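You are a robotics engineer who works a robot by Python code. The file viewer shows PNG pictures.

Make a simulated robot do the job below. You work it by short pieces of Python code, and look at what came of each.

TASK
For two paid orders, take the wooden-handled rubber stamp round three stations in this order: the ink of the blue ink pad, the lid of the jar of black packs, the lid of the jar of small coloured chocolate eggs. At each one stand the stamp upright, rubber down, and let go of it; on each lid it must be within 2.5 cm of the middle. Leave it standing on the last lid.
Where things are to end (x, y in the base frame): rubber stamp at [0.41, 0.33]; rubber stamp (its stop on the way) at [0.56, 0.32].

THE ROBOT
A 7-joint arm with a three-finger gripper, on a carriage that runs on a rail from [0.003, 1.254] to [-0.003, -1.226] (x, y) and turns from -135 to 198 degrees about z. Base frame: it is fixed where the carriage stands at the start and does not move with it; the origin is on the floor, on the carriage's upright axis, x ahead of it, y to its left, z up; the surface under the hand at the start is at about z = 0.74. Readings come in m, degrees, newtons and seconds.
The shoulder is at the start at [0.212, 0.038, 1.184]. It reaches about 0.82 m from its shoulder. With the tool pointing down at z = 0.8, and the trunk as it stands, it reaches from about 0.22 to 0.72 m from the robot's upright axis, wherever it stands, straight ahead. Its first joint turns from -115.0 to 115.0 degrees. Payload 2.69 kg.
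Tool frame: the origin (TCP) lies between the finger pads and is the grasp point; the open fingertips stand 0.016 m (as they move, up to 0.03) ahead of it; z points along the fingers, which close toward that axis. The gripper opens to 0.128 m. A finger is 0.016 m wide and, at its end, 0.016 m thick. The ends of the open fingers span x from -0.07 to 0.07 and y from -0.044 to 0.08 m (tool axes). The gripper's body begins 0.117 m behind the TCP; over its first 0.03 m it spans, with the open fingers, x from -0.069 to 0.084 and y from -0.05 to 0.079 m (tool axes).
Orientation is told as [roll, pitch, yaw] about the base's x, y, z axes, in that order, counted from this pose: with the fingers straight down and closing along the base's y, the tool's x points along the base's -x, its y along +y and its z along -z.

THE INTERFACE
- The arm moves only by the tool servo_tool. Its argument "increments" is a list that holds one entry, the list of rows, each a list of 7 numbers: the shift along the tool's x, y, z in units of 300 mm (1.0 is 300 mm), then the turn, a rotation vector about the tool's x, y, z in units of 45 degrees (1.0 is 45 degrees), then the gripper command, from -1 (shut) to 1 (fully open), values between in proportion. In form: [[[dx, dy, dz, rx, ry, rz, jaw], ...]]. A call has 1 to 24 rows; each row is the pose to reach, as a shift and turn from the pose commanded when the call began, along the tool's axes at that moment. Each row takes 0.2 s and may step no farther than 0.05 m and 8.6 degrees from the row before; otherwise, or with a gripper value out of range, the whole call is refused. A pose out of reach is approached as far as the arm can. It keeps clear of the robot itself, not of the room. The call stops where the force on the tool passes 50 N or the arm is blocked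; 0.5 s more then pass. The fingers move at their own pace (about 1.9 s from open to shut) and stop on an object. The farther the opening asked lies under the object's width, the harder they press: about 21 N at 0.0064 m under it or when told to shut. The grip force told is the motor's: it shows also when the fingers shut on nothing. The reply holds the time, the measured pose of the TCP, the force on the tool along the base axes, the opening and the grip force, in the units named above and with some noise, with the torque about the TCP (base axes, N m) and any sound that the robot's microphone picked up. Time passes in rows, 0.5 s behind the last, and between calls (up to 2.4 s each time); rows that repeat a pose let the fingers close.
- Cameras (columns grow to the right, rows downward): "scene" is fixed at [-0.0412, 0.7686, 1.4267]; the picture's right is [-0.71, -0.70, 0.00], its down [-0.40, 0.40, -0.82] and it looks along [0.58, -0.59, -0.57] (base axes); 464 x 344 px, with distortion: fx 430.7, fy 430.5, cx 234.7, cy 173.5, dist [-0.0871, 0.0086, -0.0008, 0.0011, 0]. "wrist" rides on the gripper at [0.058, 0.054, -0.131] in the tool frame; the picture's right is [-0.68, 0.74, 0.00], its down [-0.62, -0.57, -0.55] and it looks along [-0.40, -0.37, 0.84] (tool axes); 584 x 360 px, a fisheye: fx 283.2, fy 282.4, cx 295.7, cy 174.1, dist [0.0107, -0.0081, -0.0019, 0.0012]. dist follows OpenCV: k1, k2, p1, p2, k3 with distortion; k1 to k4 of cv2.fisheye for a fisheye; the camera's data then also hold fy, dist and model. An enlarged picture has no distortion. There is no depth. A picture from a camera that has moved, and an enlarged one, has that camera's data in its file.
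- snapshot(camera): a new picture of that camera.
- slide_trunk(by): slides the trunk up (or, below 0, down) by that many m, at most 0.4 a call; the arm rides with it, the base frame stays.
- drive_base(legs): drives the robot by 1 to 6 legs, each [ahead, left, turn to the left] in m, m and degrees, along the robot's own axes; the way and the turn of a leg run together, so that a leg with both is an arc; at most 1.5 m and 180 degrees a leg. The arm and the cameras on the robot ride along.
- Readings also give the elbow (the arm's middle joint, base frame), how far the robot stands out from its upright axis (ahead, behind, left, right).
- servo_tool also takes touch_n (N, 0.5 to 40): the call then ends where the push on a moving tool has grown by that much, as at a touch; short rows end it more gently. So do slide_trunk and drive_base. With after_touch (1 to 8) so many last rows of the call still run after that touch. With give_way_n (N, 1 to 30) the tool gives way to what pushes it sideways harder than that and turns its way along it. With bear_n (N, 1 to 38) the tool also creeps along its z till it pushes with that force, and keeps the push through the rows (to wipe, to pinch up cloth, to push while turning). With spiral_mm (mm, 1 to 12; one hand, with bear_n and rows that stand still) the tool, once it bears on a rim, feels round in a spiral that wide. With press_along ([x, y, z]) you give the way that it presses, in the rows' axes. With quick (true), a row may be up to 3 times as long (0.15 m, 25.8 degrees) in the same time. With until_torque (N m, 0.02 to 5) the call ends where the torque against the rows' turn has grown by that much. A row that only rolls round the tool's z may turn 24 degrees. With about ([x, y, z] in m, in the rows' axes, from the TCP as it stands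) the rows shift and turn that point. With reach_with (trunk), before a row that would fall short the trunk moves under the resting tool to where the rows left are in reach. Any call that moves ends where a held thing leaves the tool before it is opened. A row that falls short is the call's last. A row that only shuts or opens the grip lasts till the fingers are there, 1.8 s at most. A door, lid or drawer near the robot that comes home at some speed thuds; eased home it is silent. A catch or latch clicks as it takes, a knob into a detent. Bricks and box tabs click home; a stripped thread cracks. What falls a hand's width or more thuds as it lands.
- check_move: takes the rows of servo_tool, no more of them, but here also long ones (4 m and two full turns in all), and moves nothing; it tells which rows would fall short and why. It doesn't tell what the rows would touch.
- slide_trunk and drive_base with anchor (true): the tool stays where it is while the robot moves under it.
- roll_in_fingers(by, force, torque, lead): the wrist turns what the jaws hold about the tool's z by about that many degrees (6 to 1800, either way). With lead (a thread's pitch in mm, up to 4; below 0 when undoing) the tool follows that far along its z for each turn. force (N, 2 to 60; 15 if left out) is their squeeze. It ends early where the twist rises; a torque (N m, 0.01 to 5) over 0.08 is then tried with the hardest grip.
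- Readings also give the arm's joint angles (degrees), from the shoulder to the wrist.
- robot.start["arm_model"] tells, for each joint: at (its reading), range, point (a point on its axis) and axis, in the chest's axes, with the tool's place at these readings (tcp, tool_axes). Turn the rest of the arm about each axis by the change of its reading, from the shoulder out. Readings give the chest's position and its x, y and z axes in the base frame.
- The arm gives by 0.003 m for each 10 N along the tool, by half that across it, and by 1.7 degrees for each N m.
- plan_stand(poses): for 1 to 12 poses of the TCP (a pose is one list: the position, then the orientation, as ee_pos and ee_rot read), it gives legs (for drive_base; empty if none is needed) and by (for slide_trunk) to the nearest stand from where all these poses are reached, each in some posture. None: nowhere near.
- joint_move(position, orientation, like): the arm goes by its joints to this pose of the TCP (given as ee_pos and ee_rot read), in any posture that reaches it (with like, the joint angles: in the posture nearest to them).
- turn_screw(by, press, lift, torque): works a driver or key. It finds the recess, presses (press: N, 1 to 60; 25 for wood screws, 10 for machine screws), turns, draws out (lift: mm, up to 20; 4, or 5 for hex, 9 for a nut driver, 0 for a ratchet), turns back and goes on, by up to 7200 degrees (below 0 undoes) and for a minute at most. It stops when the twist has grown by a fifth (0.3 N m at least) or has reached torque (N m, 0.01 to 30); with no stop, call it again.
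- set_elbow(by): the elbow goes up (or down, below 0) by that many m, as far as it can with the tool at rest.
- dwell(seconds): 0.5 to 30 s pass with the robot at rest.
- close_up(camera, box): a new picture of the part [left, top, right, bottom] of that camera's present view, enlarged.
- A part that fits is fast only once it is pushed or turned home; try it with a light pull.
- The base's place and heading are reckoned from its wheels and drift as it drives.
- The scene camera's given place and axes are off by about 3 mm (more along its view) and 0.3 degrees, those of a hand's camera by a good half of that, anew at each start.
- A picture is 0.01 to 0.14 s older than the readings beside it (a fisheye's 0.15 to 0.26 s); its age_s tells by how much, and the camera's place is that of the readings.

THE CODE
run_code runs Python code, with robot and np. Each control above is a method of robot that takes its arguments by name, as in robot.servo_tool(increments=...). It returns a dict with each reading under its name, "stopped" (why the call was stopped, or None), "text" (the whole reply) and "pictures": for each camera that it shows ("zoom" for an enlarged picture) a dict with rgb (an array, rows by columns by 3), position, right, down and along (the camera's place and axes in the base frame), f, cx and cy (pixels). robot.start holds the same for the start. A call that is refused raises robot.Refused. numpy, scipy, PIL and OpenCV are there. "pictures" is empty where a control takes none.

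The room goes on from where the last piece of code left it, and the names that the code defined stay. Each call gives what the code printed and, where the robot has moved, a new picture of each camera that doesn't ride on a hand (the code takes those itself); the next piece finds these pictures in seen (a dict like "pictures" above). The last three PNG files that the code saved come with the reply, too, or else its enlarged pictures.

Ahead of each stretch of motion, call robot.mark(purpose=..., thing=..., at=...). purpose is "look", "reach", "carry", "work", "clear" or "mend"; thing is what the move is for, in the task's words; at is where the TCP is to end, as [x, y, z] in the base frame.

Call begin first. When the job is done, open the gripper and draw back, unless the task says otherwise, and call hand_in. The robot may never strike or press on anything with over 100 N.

Request:
begin()

```text
The code runs in /workdir/runs/start0.
clock: 0.0
ee_pos: [0.5705, 0.1587, 1.1044]
ee_rot: [-0.1, 0.1, 0.0]
ft_force: [-0.6, 0.8, 0.3]
wrist_torque: [0.02, 0.0, 0.02]
gripper_width: 0.1279
finger_force: 0.1
joint angles: [-13.9, -4.8, 24.6, 90.3, -21.7, 76.9, -3.0]
elbow: [0.357, 0.0854, 1.4511]
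trunk travel left (down, up): [-0.821, 0.169]
robot x, y, heading: [0.0035, -0.0012, -0.1]
stands out: [0.65, 0.219, 1.464, 1.436]
chest position: [0.0006, 0.001, 1.2036]
chest axes: [[1.0, 0.0, 0.0], [0.0, 1.0, 0.0], [0.0, 0.0, 1.0]]
at 0 s; pictures: scene
```

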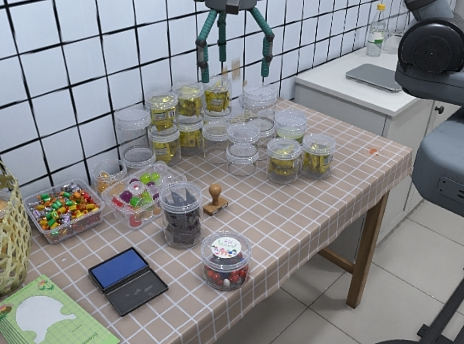

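```python
import numpy as np, cv2
from PIL import Image
print(robot.start.keys())
print(robot.start['arm_model'])
print({k:(v if k!='rgb' else v.shape) for k,v in robot.start['pictures']['scene'].items()})
def sv(p,name,s=1):
    im=Image.fromarray(p['rgb'])
    if s!=1: im=im.resize((int(im.width*s),int(im.height*s)),Image.LANCZOS)
    im.save(name)
S0=robot.snapshot(camera='scene')['pictures']['scene']
sv(S0,'scene.png',2.5)
W0=robot.snapshot(camera='wrist')['pictures']['wrist']
print({k:(v if k!='rgb' else v.shape) for k,v in W0.items()})
sv(W0,'wrist.png',2)
Z0=robot.close_up(camera='scene',box=[140,165,280,300])['pictures']['zoom']
print({k:(v if k!='rgb' else v.shape) for k,v in Z0.items()})
sv(Z0,'zoom.png')
```

```text
dict_keys(['stopped', 'text', 'clock', 'ee_pos', 'ee_rot', 'ft_force', 'wrist_torque', 'gripper_width', 'finger_force', 'joint angles', 'elbow', 'trunk travel left (down, up)', 'robot x, y, heading', 'stands out', 'chest position', 'chest axes', 'pictures', 'arm_model'])
{'at': [-13.86, -4.8, 24.58, 90.28, -21.65, 76.87, -2.98], 'range': [[-112.0, 112.0], [-135.0, 135.0], [-18.0, 155.0], [2.0, 147.0], [-164.0, 164.0], [-164.0, 164.0], [-172.0, 172.0]], 'point': [[0.06, 0.0, -0.1], [0.2124, 0.0376, -0.02], [0.2124, 0.0376, 0.0], [0.3559, 0.0861, 0.2466], [0.434, 0.1125, 0.2471], [0.5702, 0.1585, 0.1804], [0.5702, 0.1585, 0.1104]], 'axis': [[0.0, 0.0, -1.0], [0.0, 0.0, -1.0], [-0.3201, 0.9474, 0.0], [-0.3201, 0.9474, 0.0], [0.8596, 0.2904, -0.4204], [0.0451, 0.8647, -0.5002], [0.0001, -0.0001, -1.0]], 'slides': [False, False, False, False, False, False, False], 'tcp': [0.5703, 0.1585, -0.0996], 'tool_axes': [[-1.0, 0.0, -0.0001], [0.0, 1.0, -0.0001], [0.0001, -0.0001, -1.0]]}
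{'position': array([-0.0412,  0.7686,  1.4267]), 'right': array([-0.713 , -0.7011,  0.    ]), 'down': array([-0.3973,  0.404 , -0.8239]), 'along': array([ 0.5777, -0.5875, -0.5667]), 'f': 430.7, 'cx': 234.7, 'cy': 173.5, 'fy': 430.5, 'dist': array([-0.0871,  0.0086, -0.0008,  0.0011,  0.    ]), 'model': 'radial', 'age_s': 0.109, 'rgb': (344, 464, 3)}
{'position': array([0.5114, 0.212 , 1.2365]), 'right': array([6.773e-01, 7.357e-01, 3.000e-04]), 'down': array([ 0.6145, -0.566 ,  0.5496]), 'along': array([ 0.4045, -0.372 , -0.8354]), 'f': 283.2, 'cx': 295.7, 'cy': 174.1, 'fy': 282.4, 'dist': array([ 0.0107, -0.0081, -0.0019,  0.0012]), 'model': 'fisheye', 'age_s': 0.218, 'rgb': (360, 584, 3)}
{'position': array([-0.0412,  0.7686,  1.4267]), 'right': array([-0.713 , -0.7011,  0.    ]), 'down': array([-0.3973,  0.404 , -0.8239]), 'along': array([ 0.5777, -0.5875, -0.5667]), 'f': 1095.2, 'cx': 295.9, 'cy': 21.7, 'age_s': 0.109, 'rgb': (348, 464, 3)}
at 0 s; pictures: scene.png, wrist.png, zoom.png
```

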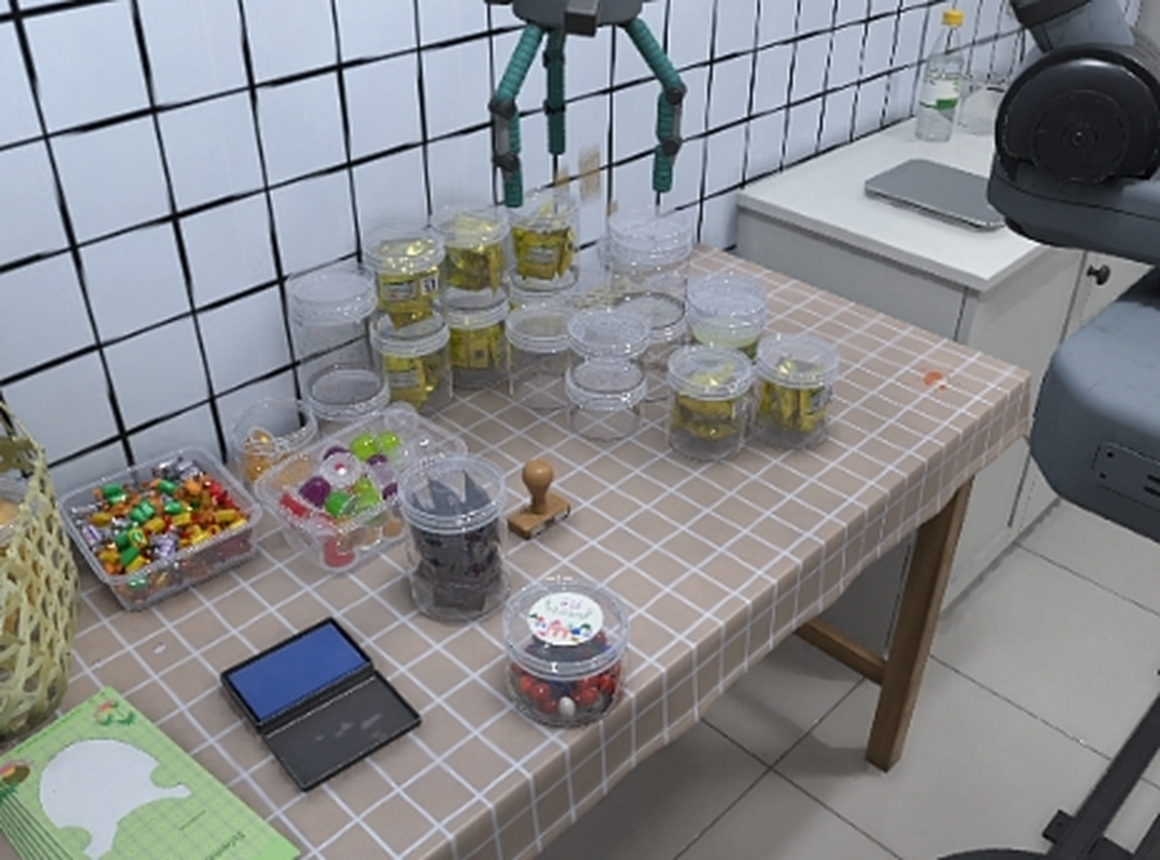

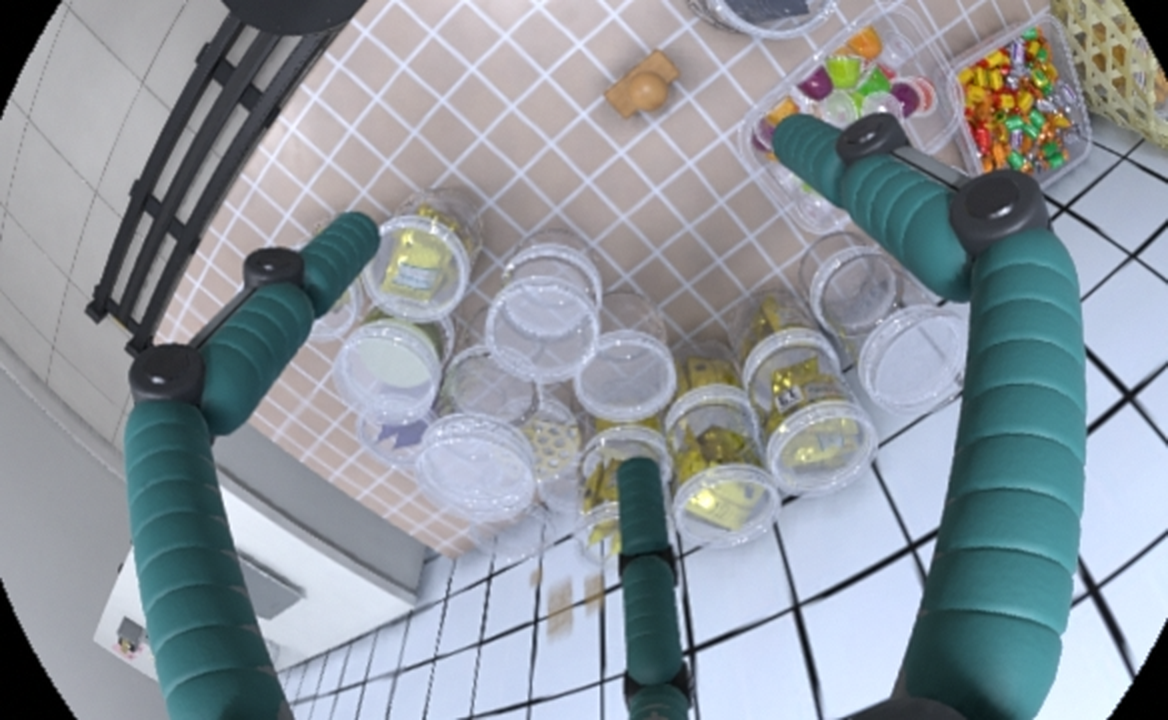

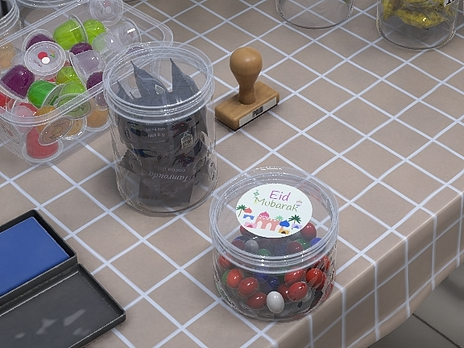

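```python
def zoom(cam,box):
    return robot.close_up(camera=cam,box=box)['pictures']['zoom']
Zs=zoom('scene',[180,172,252,226]); sv(Zs,'a.png',2.5)
Zw=zoom('wrist',[275,10,370,75]); sv(Zw,'b.png',2)
Zp=zoom('scene',[75,238,185,320]); sv(Zp,'c.png',2.5)
for z in (Zs,Zw,Zp): print({k:(v if k!='rgb' else v.shape) for k,v in z.items()})
```

```text
{'position': array([-0.0412,  0.7686,  1.4267]), 'right': array([-0.713 , -0.7011,  0.    ]), 'down': array([-0.3973,  0.404 , -0.8239]), 'along': array([ 0.5777, -0.5875, -0.5667]), 'f': 2764.9, 'cx': 352.6, 'cy': 9.8, 'age_s': 0.109, 'rgb': (348, 464, 3)}
{'position': array([0.5114, 0.212 , 1.2365]), 'right': array([6.773e-01, 7.357e-01, 3.000e-04]), 'down': array([ 0.6145, -0.566 ,  0.5496]), 'along': array([ 0.4045, -0.372 , -0.8354]), 'f': 1511.8, 'cx': 124.5, 'cy': 1076.7, 'age_s': 0.218, 'rgb': (584, 584, 3)}
{'position': array([-0.0412,  0.7686,  1.4267]), 'right': array([-0.713 , -0.7011,  0.    ]), 'down': array([-0.3973,  0.404 , -0.8239]), 'along': array([ 0.5777, -0.5875, -0.5667]), 'f': 1751.9, 'cx': 666.5, 'cy': -263.4, 'age_s': 0.109, 'rgb': (348, 464, 3)}
at 0 s; pictures: a.png, b.png, c.png
```

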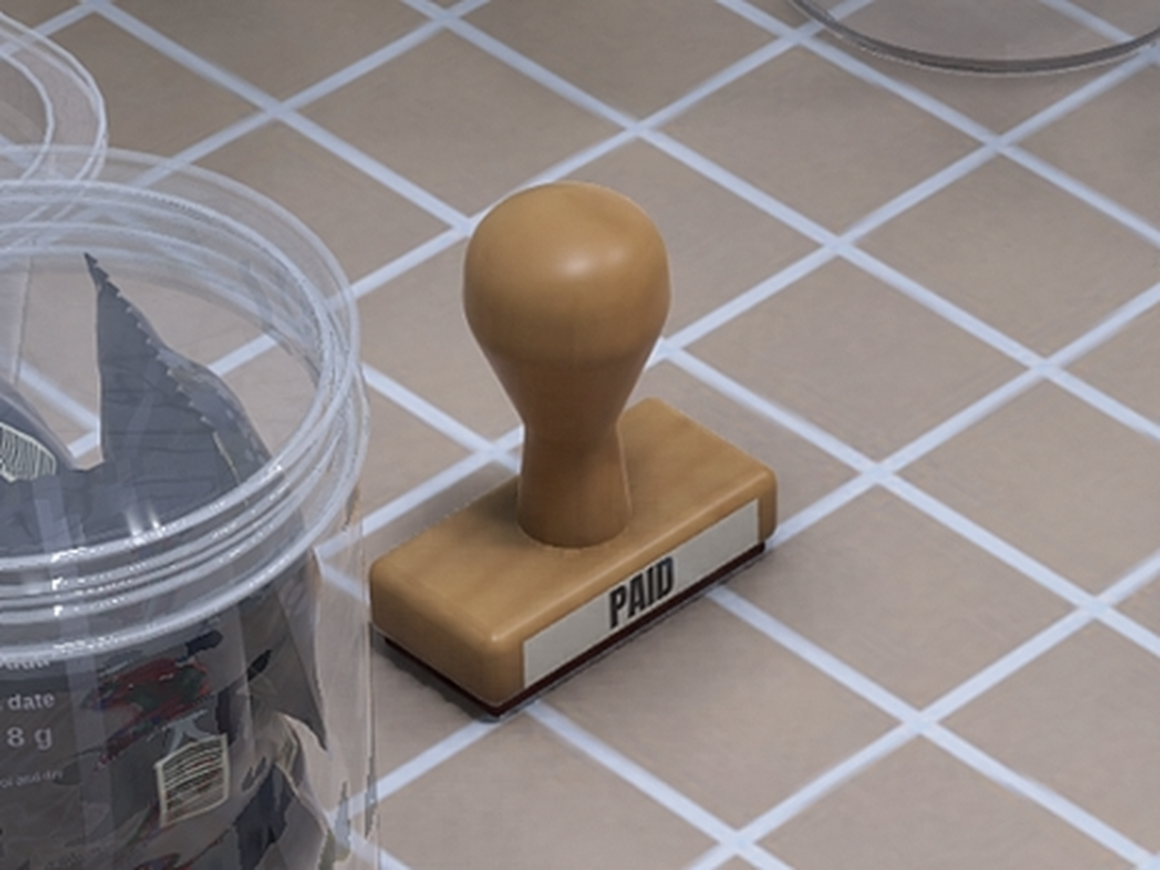

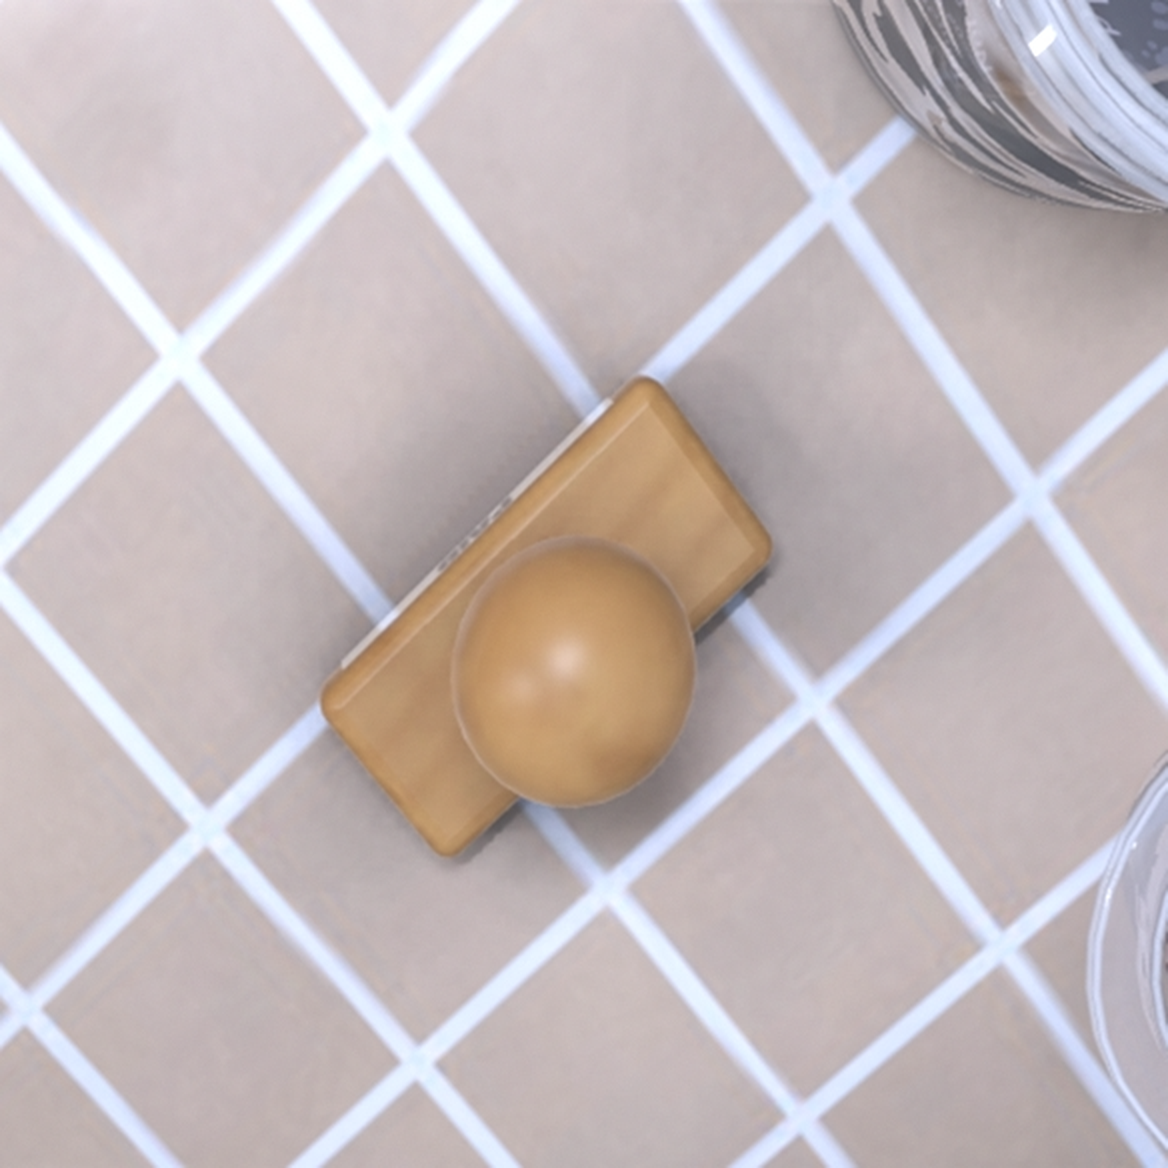

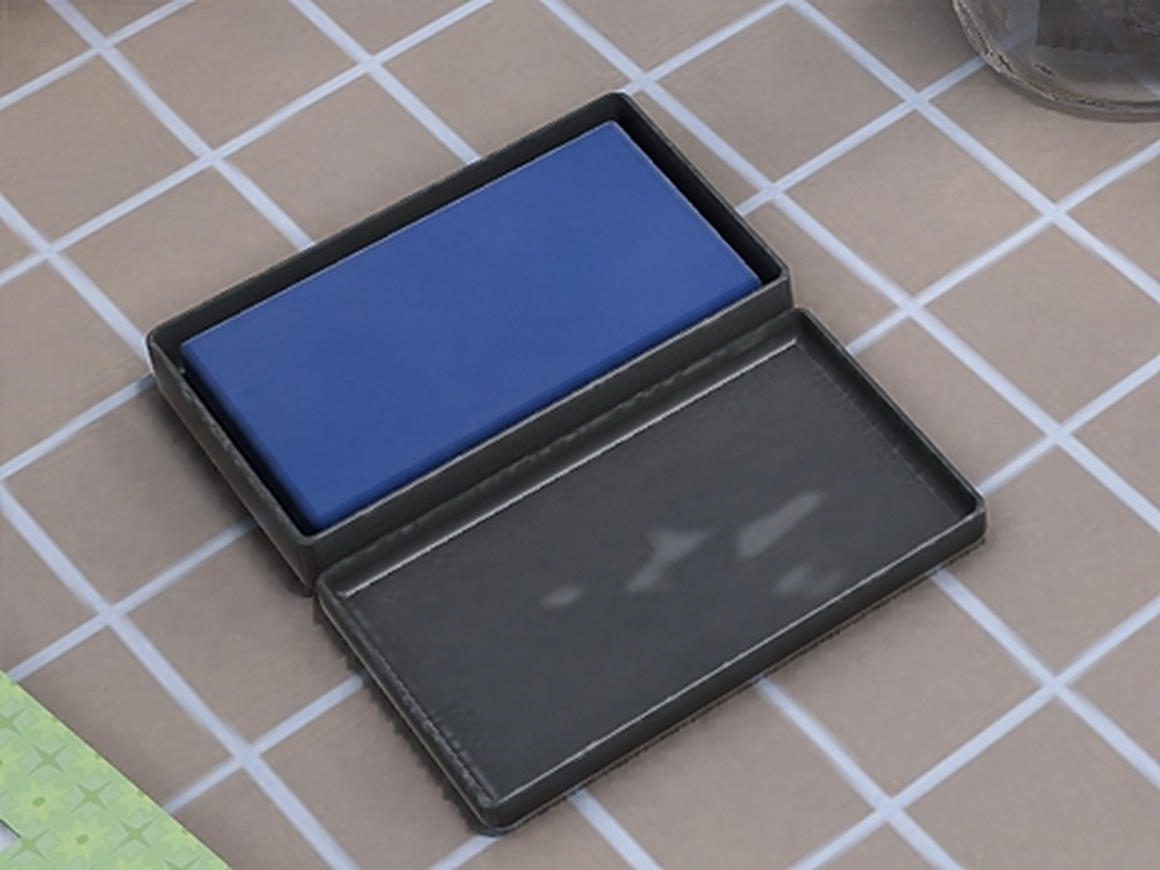

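```python
def ray(p,u,v,s=1):
    u=(u+.5)/s-.5; v=(v+.5)/s-.5
    if 'dist' in p:
        K=np.array([[p['f'],0,p['cx']],[0,p['fy'],p['cy']],[0,0,1]])
        pt=np.array([[[u,v]]],float)
        if p['model']=='fisheye': x,y=cv2.fisheye.undistortPoints(pt,K,np.array(p['dist']))[0,0]
        else: x,y=cv2.undistortPoints(pt,K,np.array(p['dist']))[0,0]
    else:
        x=(u-p['cx'])/p['f']; y=(v-p['cy'])/p['f']
    d=p['along']+x*p['right']+y*p['down']
    return np.array(p['position']),d/np.linalg.norm(d)
def onz(r,z):
    o,d=r; return o+d*(z-o[2])/d[2]
def tri(*rs):
    A=np.zeros((3,3));b=np.zeros(3)
    for o,d in rs:
        M=np.eye(3)-np.outer(d,d);A+=M;b+=M@o
    x=np.linalg.solve(A,b)
    return x,[float(np.linalg.norm(np.cross(x-o,d))) for o,d in rs]
def proj(p,X,s=1):
    X=np.atleast_2d(X)-p['position']
    c=np.stack([X@p['right'],X@p['down'],X@p['along']],1)
    if 'dist' in p:
        K=np.array([[p['f'],0,p['cx']],[0,p['fy'],p['cy']],[0,0,1]])
        if p['model']=='fisheye': uv=cv2.fisheye.projectPoints(c[None],np.zeros(3),np.zeros(3),K,np.array(p['dist']))[0][0]
        else: uv=cv2.projectPoints(c,np.zeros(3),np.zeros(3),K,np.array(p['dist']))[0][:,0]
    else:
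        uv=c[:,:2]/c[:,2:]*p['f']+[p['cx'],p['cy']]
    return (uv+.5)*s-.5
np.set_printoptions(precision=4,suppress=True)
print('knob',tri(ray(Zs,567,283,2.5),ray(Zw,574,671,2)))
# block corners
for a,b in [((495,645),(645,392)),((772,472),(335,703)),((655,400),(447,845)),((375,568),(762,550))]:
    print('corner',tri(ray(Zs,*a,2.5),ray(Zw,*b,2)))
# grid
for a,b in [((876,472),(207,826)),((918,722),(388,135)),((1095,605),(179,354)),((838,245),(418,1060)),((1043,367),(27,1012))]:
    print('grid',tri(ray(Zs,*a,2.5),ray(Zw,*b,2)), onz(ray(Zs,*a,2.5),.74), onz(ray(Zw,*b,2),.74))
for z in (0.75,0.755):
  print([onz(ray(Zp,*a,2.5),z) for a in [(181,346),(613,121),(759,278),(315,519)]])
Zb=zoom('scene',[125,172,240,258]); sv(Zb,'a.png',2.5)
Ze=zoom('scene',[175,222,279,300]); sv(Ze,'b.png',2.5)
Zg=zoom('scene',[175,0,295,90]); sv(Zg,'c.png',2.5)
```

```text
knob (array([0.5798, 0.2056, 0.804 ]), [0.0005294457395939128, 0.0005294457395940359])
corner (array([0.567 , 0.2341, 0.7577]), [0.0004238765858591248, 0.00042387658585909497])
corner (array([0.5666, 0.1766, 0.7589]), [0.0011194945304366483, 0.0011194945304365744])
corner (array([0.5922, 0.1765, 0.759 ]), [0.0006040862546591464, 0.0006040862546591918])
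corner (array([0.5934, 0.2344, 0.7578]), [0.00017847779124651982, 0.00017847779124637928])
grid (array([0.5685, 0.1505, 0.743 ]), [0.0003359469492868233, 0.0003359469492868338]) [0.571  0.1475 0.74  ] [0.5691 0.1503 0.74  ]
grid (array([0.5113, 0.2184, 0.767 ]), [0.013456977014323194, 0.013456977014323097]) [0.5231 0.1869 0.74  ] [0.5218 0.2284 0.74  ]
grid (array([0.5106, 0.1815, 0.7672]), [0.013753166932025555, 0.013753166932025553]) [0.5231 0.1474 0.74  ] [0.5212 0.1897 0.74  ]
grid (array([0.5999, 0.1462, 0.7711]), [0.013731850807522261, 0.01373185080752228]) [0.6186 0.1082 0.74  ] [0.617  0.1514 0.74  ]
grid (array([0.5692, 0.1111, 0.7422]), [0.00041378095834148314, 0.0004137809583416154]) [0.5709 0.1086 0.74  ] [0.5698 0.1109 0.74  ]
[array([0.6114, 0.5384, 0.75  ]), array([0.6027, 0.4394, 0.75  ]), array([0.5425, 0.4444, 0.75  ]), array([0.5522, 0.5432, 0.75  ])]
[array([0.6065, 0.5401, 0.755 ]), array([0.598 , 0.4418, 0.755 ]), array([0.5382, 0.4468, 0.755 ]), array([0.5478, 0.5448, 0.755 ])]
at 0 s; pictures: a.png, b.png, c.png
```

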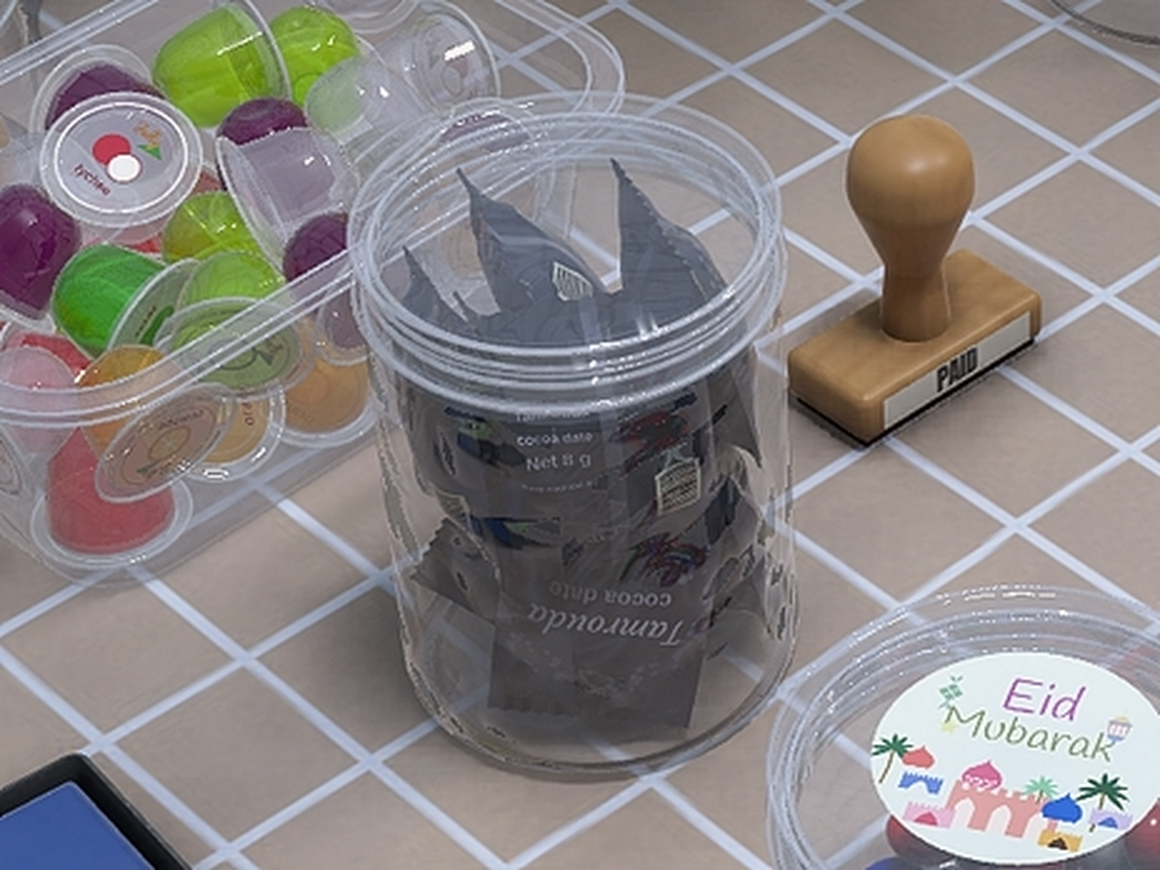

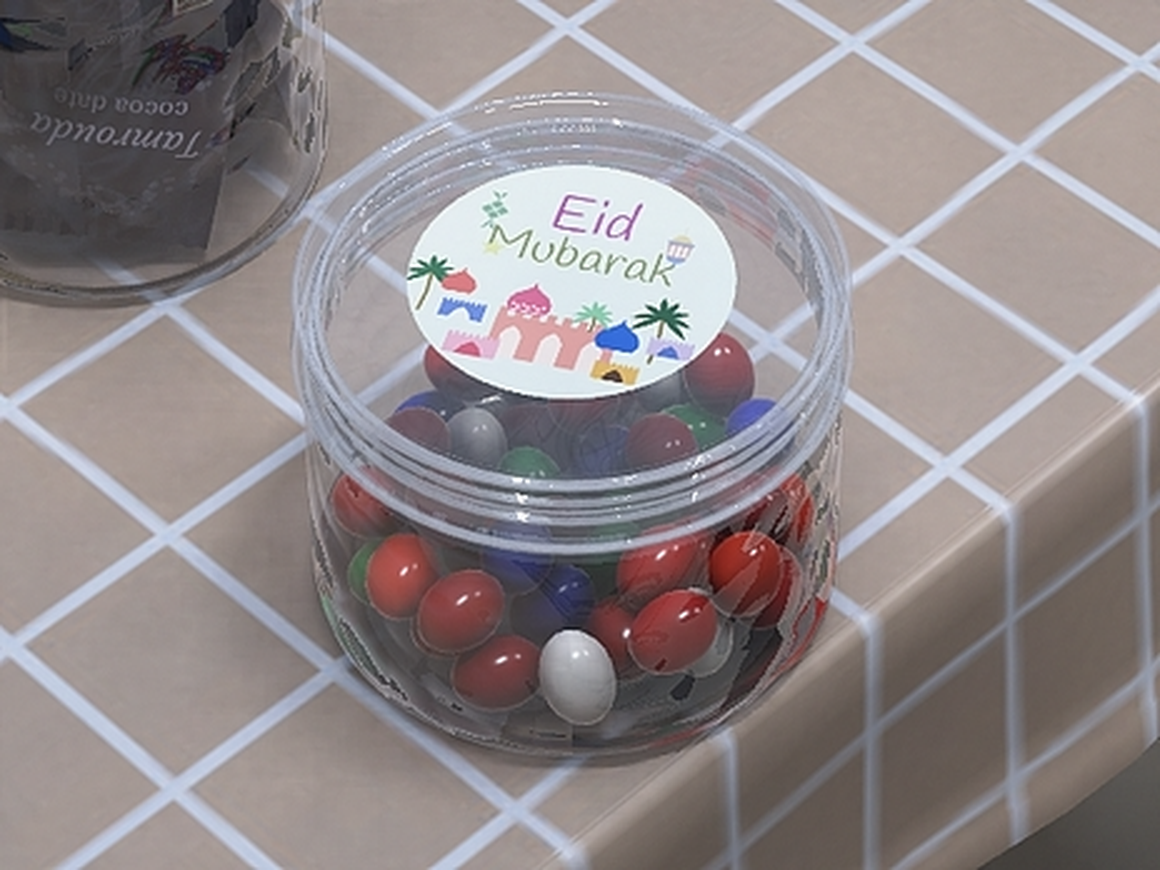

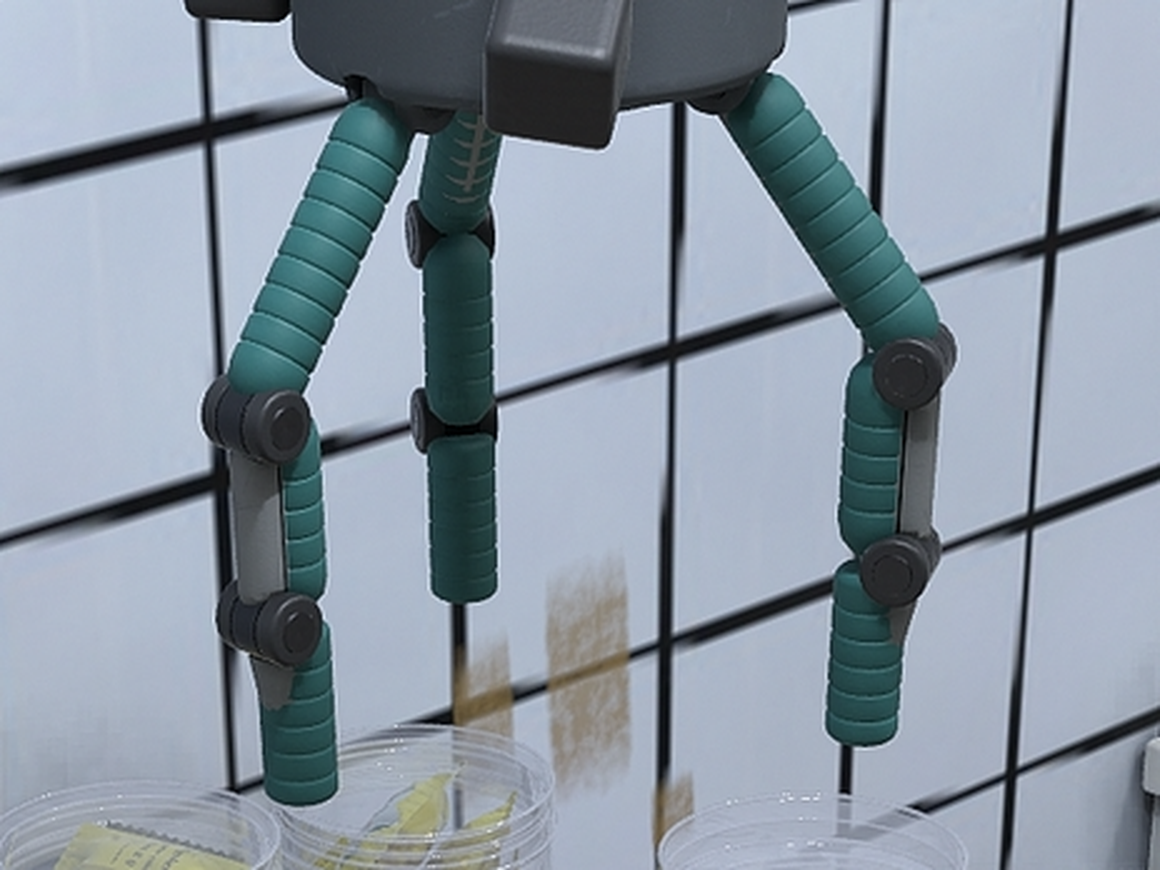

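```python
from scipy.optimize import least_squares
def fitc(p,pts,z,s):
    P=np.array([onz(ray(p,*a,s),z)[:2] for a in pts])
    r=least_squares(lambda q:np.linalg.norm(P-q[:2],axis=1)-q[2],[*P.mean(0),.04])
    return r.x,np.abs(r.fun).max()
print('black bottom',fitc(Zb,[(408,665),(440,728),(510,768),(600,781),(690,762),(760,712),(797,640)],.7435,2.5))
for z in (.85,.86,.87): print(z,fitc(Zb,[(348,225),(400,140),(480,104),(570,93),(660,106),(745,150),(782,215),(740,300),(660,342),(560,356),(460,340),(385,298)],z,2.5))
print('egg bottom',fitc(Ze,[(318,590),(360,675),(450,740),(570,765),(690,742),(780,680),(830,600)],.7435,2.5))
for z in (.81,.82,.83): 
    print(z,fitc(Ze,[(294,290),(340,185),(450,113),(570,92),(700,113),(805,185),(850,285),(800,405),(700,468),(570,490),(440,468),(340,400)],z,2.5), fitc(Ze,[(407,285),(572,165),(737,280),(572,399)],z,2.5))
for a,b in [((302,795),(790,135)),((463,593),(638,466)),((862,733),(365,228))]:
    print('tip',tri(ray(Zg,*a,2.5),ray(W0,*b,2)))
# knob silhouettes: distance of each edge ray from the axis
c=np.array([.5798,.2056])
for a in [(463,285),(671,285),(467,255),(666,250),(470,322),(664,322),(495,375),(645,370),(523,428),(618,425),(517,505),(632,505),(567,181)]:
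    o,d=ray(Zs,*a,2.5); t=(c-o[:2])@d[:2]/(d[:2]@d[:2]); X=o+t*d; print(a,X[2].round(4),np.cross(np.r_[d[:2]/np.linalg.norm(d[:2]),0],np.r_[X[:2]-c,0])[2].round(4))
Zj=zoom('wrist',[330,0,440,40]); sv(Zj,'a.png',1.5)
```

```text
black bottom (array([0.5592, 0.3242, 0.0446]), np.float64(0.0005707210413515157))
0.85 (array([0.5769, 0.3112, 0.048 ]), np.float64(0.0022540651684652482))
0.86 (array([0.5662, 0.3191, 0.0472]), np.float64(0.0022149795905409345))
0.87 (array([0.5555, 0.3271, 0.0463]), np.float64(0.0021758940119990383))
egg bottom (array([0.4098, 0.3349, 0.0491]), np.float64(0.0005672160271766383))
0.81 (array([0.4144, 0.3301, 0.0514]), np.float64(0.0008408476237807411)) (array([0.415 , 0.3296, 0.0304]), np.float64(1.9774841004991522e-05))
0.82 (array([0.407 , 0.3372, 0.0505]), np.float64(0.0008272129942231768)) (array([0.4076, 0.3367, 0.0299]), np.float64(1.945418524497769e-05))
0.83 (array([0.3996, 0.3443, 0.0497]), np.float64(0.0008135783644280525)) (array([0.4002, 0.3438, 0.0294]), np.float64(1.9133529480189898e-05))
tip (array([0.5677, 0.2321, 1.0913]), [0.0005100758032885547, 0.0005100758032885518])
tip (array([0.6292, 0.1258, 1.0927]), [0.00016733532459593272, 0.00016733532459603891])
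tip (array([0.5062, 0.1261, 1.0916]), [0.001824278521840766, 0.0018242785218406197])
(463, 285) 0.8044 0.0151
(671, 285) 0.8031 -0.0162
(467, 255) 0.81 0.0143
(666, 250) 0.8097 -0.0155
(470, 322) 0.7974 0.0143
(664, 322) 0.7962 -0.015
(495, 375) 0.7871 0.0109
(645, 370) 0.7871 -0.0119
(523, 428) 0.7767 0.0069
(618, 425) 0.7766 -0.0076
(517, 505) 0.7617 0.0083
(632, 505) 0.761 -0.0094
(567, 181) 0.8229 -0.001
at 0 s; pictures: a.png
```

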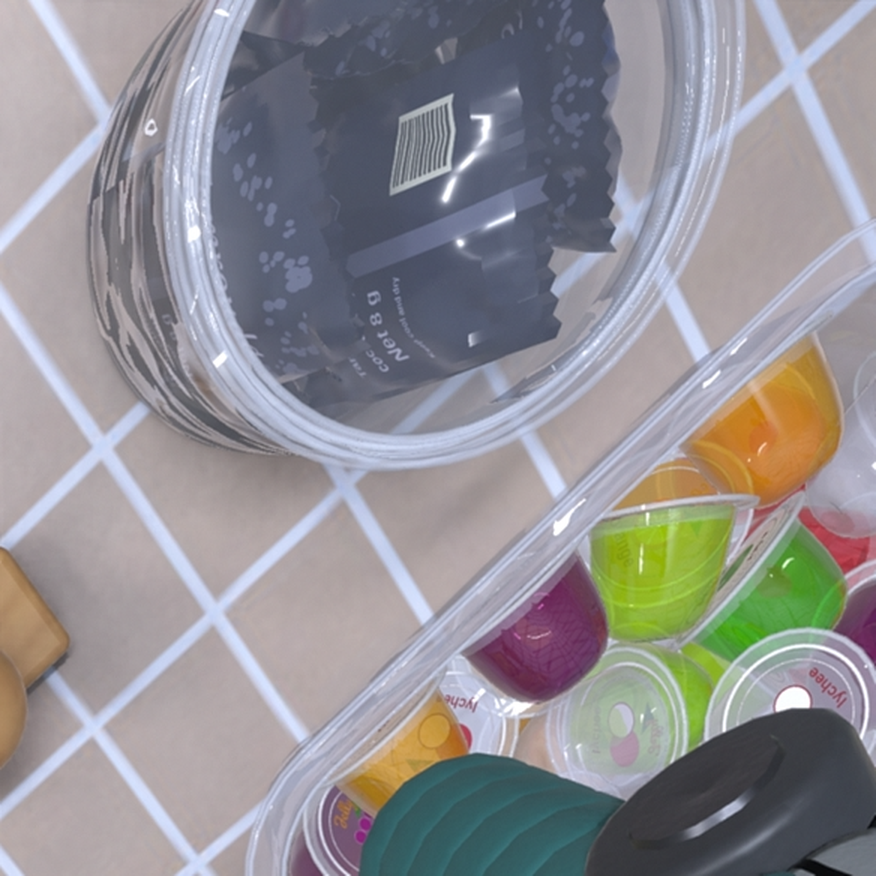

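```python
from scipy.spatial.transform import Rotation as Rot
R0=np.diag([-1.,1,-1])
def Rof(rpy): return Rot.from_euler('xyz',rpy,degrees=True).as_matrix()@R0
cmd_p=np.array([.5705,.1587,1.1044]); cmd_R=Rof([0,0,0])
def row(p,R,j):
    return [*map(float,cmd_R.T@(np.array(p)-cmd_p)/.3),*map(float,Rot.from_matrix(cmd_R.T@R).as_rotvec(degrees=True)/45),float(j)]
poses=[[.58,.2056,.812,0,0,0],[.58,.2056,.97,0,0,0],[.573,.493,.97,0,0,-4],[.573,.493,.82,0,0,-4],[.56,.324,.935,0,0,0],[.41,.335,.885,0,0,0],[.41,.335,1.03,0,0,0]]
print(robot.plan_stand(poses=poses)['text'])
print(robot.check_move(increments=[[row(p[:3],Rof(p[3:]),0) for p in poses]])['text'])
```

```text
legs: [[0.0005, 0.2227, 0.0]]
by: 0.0
would fall short: row 3, 4, 5 (row 3: the arm is stretched; short by 0.046 m and 1.0 degrees; another posture of the arm reaches the last pose; with reach_with the robot looks for a place from which the rows are in reach)
at 0 s; pictures: scene
```

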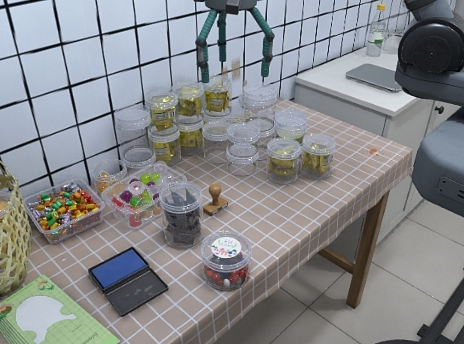

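```python
def J(w): return float(np.clip(w/.064-1,-1,1))
cur_w=.128
def show(r):
    print({k:r.get(k) for k in ['stopped','clock','ee_pos','ee_rot','ft_force','wrist_torque','gripper_width','finger_force','joint angles','robot x, y, heading']})
    for l in r['text'].split('\n'):
        if 'sound' in l or 'hear' in l: print(l)
def ease(n):
    t=np.arange(1,n+1)/n
    return .5*(.5-.5*np.cos(np.pi*t))+.5*t if n<4 else .8*(.5-.5*np.cos(np.pi*t))+.2*t
def run(ps,Rs,ws,**kw):
    global cmd_p,cmd_R,cur_w,last
    rows=[row(p,R,J(w)) for p,R,w in zip(ps,Rs,ws)]
    last=robot.servo_tool(increments=[rows],**kw)
    if last['stopped']: cmd_p=np.array(last['ee_pos'])
    else: cmd_p=np.array(ps[-1],float)
    cmd_R=Rs[-1]; cur_w=ws[-1]
    show(last); return last
def line(p,n,rpy=None,w=None,wfrac=1.,**kw):
    s=ease(n); p=np.array(p,float)
    R=cmd_R if rpy is None else Rof(rpy)
    rv=Rot.from_matrix(cmd_R.T@R).as_rotvec()
    w=cur_w if w is None else w
    return run([cmd_p+(p-cmd_p)*a for a in s],[cmd_R@Rot.from_rotvec(rv*a).as_matrix() for a in s],[cur_w+(w-cur_w)*min(1,(i+1)/n/wfrac) for i in range(n)],**kw)
robot.mark(purpose='reach',thing='rubber stamp',at=[.580,.2055,.812])
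r=line([.580,.2055,.875],9,w=.056,wfrac=.75)
print(r['text'])
W1=robot.snapshot(camera='wrist')['pictures']['wrist']; sv(W1,'a.png',2)
u,v=proj(W1,[.58,.2056,.79])[0]
Zw1=zoom('wrist',[int(u-70),int(v-65),int(u+70),int(v+65)]); sv(Zw1,'b.png',2)
Zs1=zoom('scene',[155,130,275,220]); sv(Zs1,'c.png',2.5)
```

```text
{'stopped': None, 'clock': 2.3, 'ee_pos': [0.5795, 0.2064, 0.8753], 'ee_rot': [0.3, 0.0, 0.0], 'ft_force': [-1.0, -0.5, 0.2], 'wrist_torque': [-0.03, 0.04, -0.05], 'gripper_width': 0.0555, 'finger_force': 0.0, 'joint angles': [-18.1, -4.6, 55.1, 95.1, -8.3, 34.6, 13.4], 'robot x, y, heading': [0.0035, -0.0012, -0.1]}
clock: 2.3
ee_pos: [0.5795, 0.2064, 0.8753]
ee_rot: [0.3, 0.0, 0.0]
ft_force: [-1.0, -0.5, 0.2]
wrist_torque: [-0.03, 0.04, -0.05]
gripper_width: 0.0555
finger_force: 0.0
joint angles: [-18.1, -4.6, 55.1, 95.1, -8.3, 34.6, 13.4]
elbow: [0.4441, 0.1498, 1.3423]
joints allow a turn about the tool's z of: [170.0, -190.0]
trunk travel left (down, up): [-0.821, 0.169]
robot x, y, heading: [0.0035, -0.0012, -0.1]
stands out: [0.649, 0.219, 1.464, 1.436]
chest position: [0.0005, 0.0009, 1.2036]
chest axes: [[1.0, 0.0, 0.0001], [0.0, 1.0, 0.0], [-0.0001, 0.0, 1.0]]
at 2 s; pictures: scene, a.png, b.png, c.png
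```

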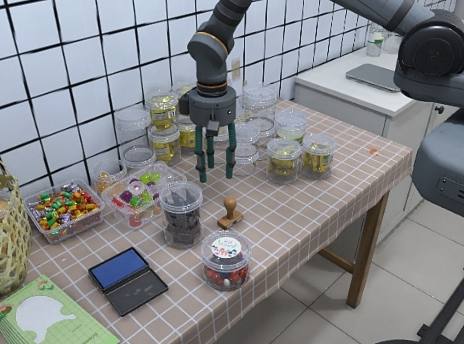

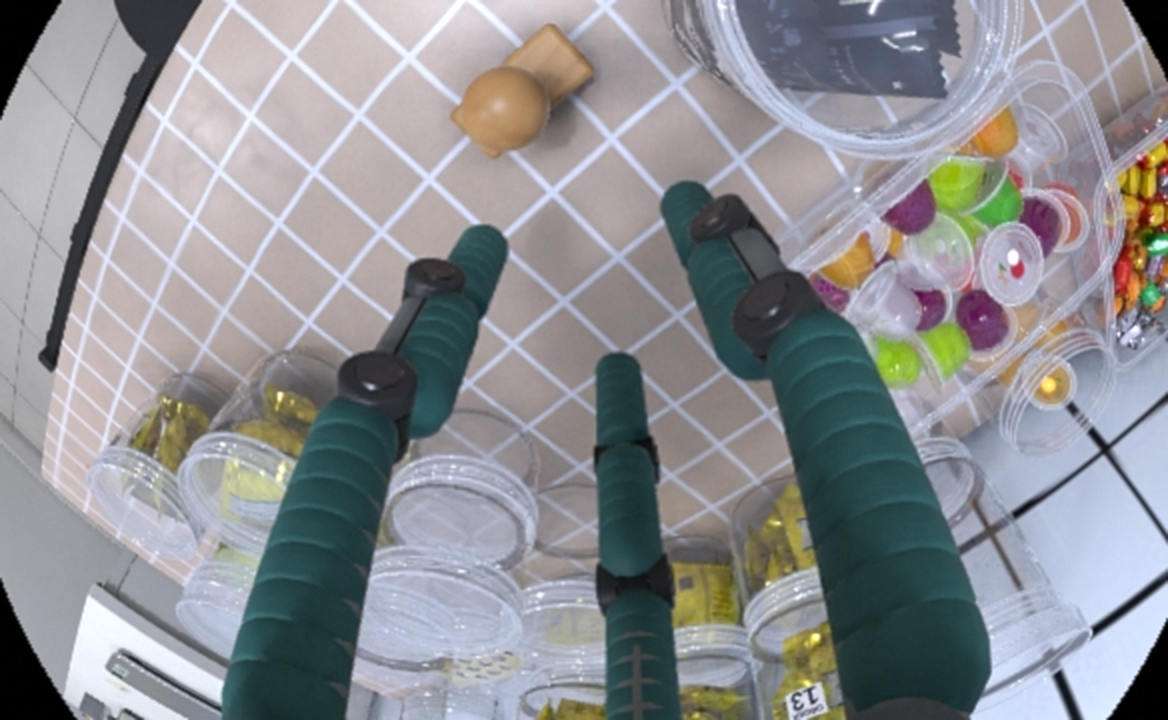

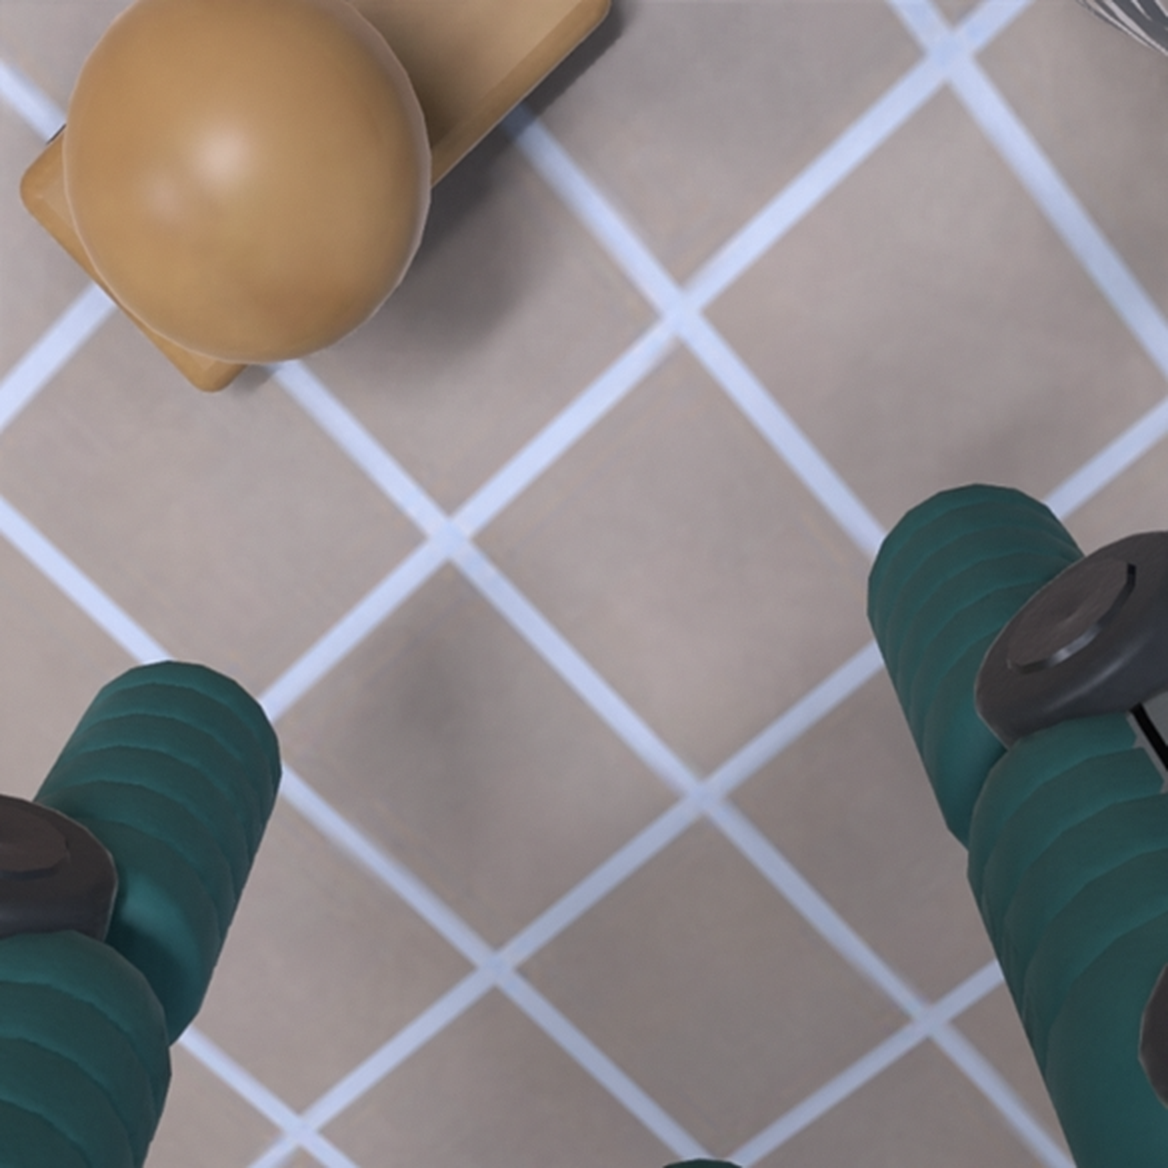

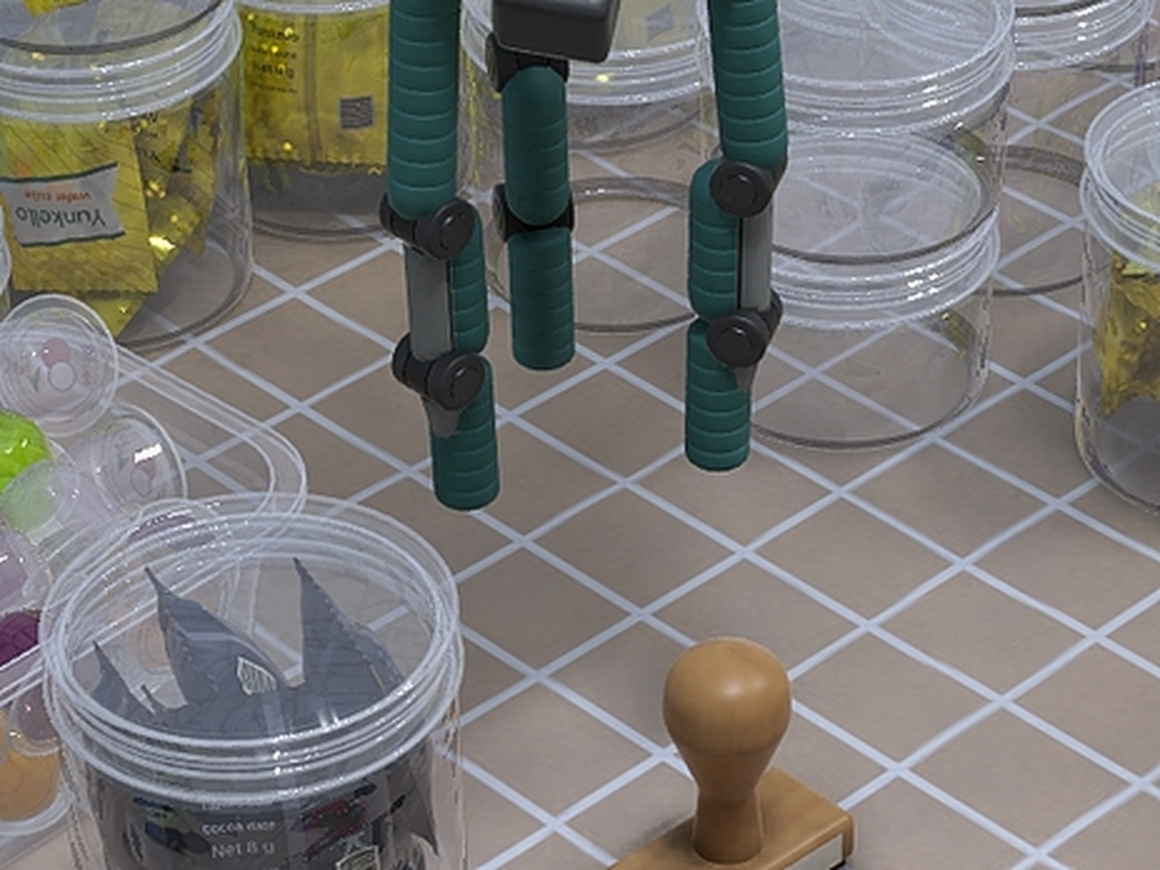

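```python
S1=robot.snapshot(camera='scene')['pictures']['scene']
d=np.abs(S1['rgb'].astype(int)-S0['rgb']).max(2).clip(0,85)*3
Image.fromarray(d.astype(np.uint8)).resize((928,688)).save('a.png')
Zw2=zoom('wrist',[215,2,305,88]); sv(Zw2,'b.png',2)
Zs2=zoom('scene',[194,184,266,238]); sv(Zs2,'c.png',2.5)
```

```text
at 2 s; pictures: a.png, b.png, c.png
```

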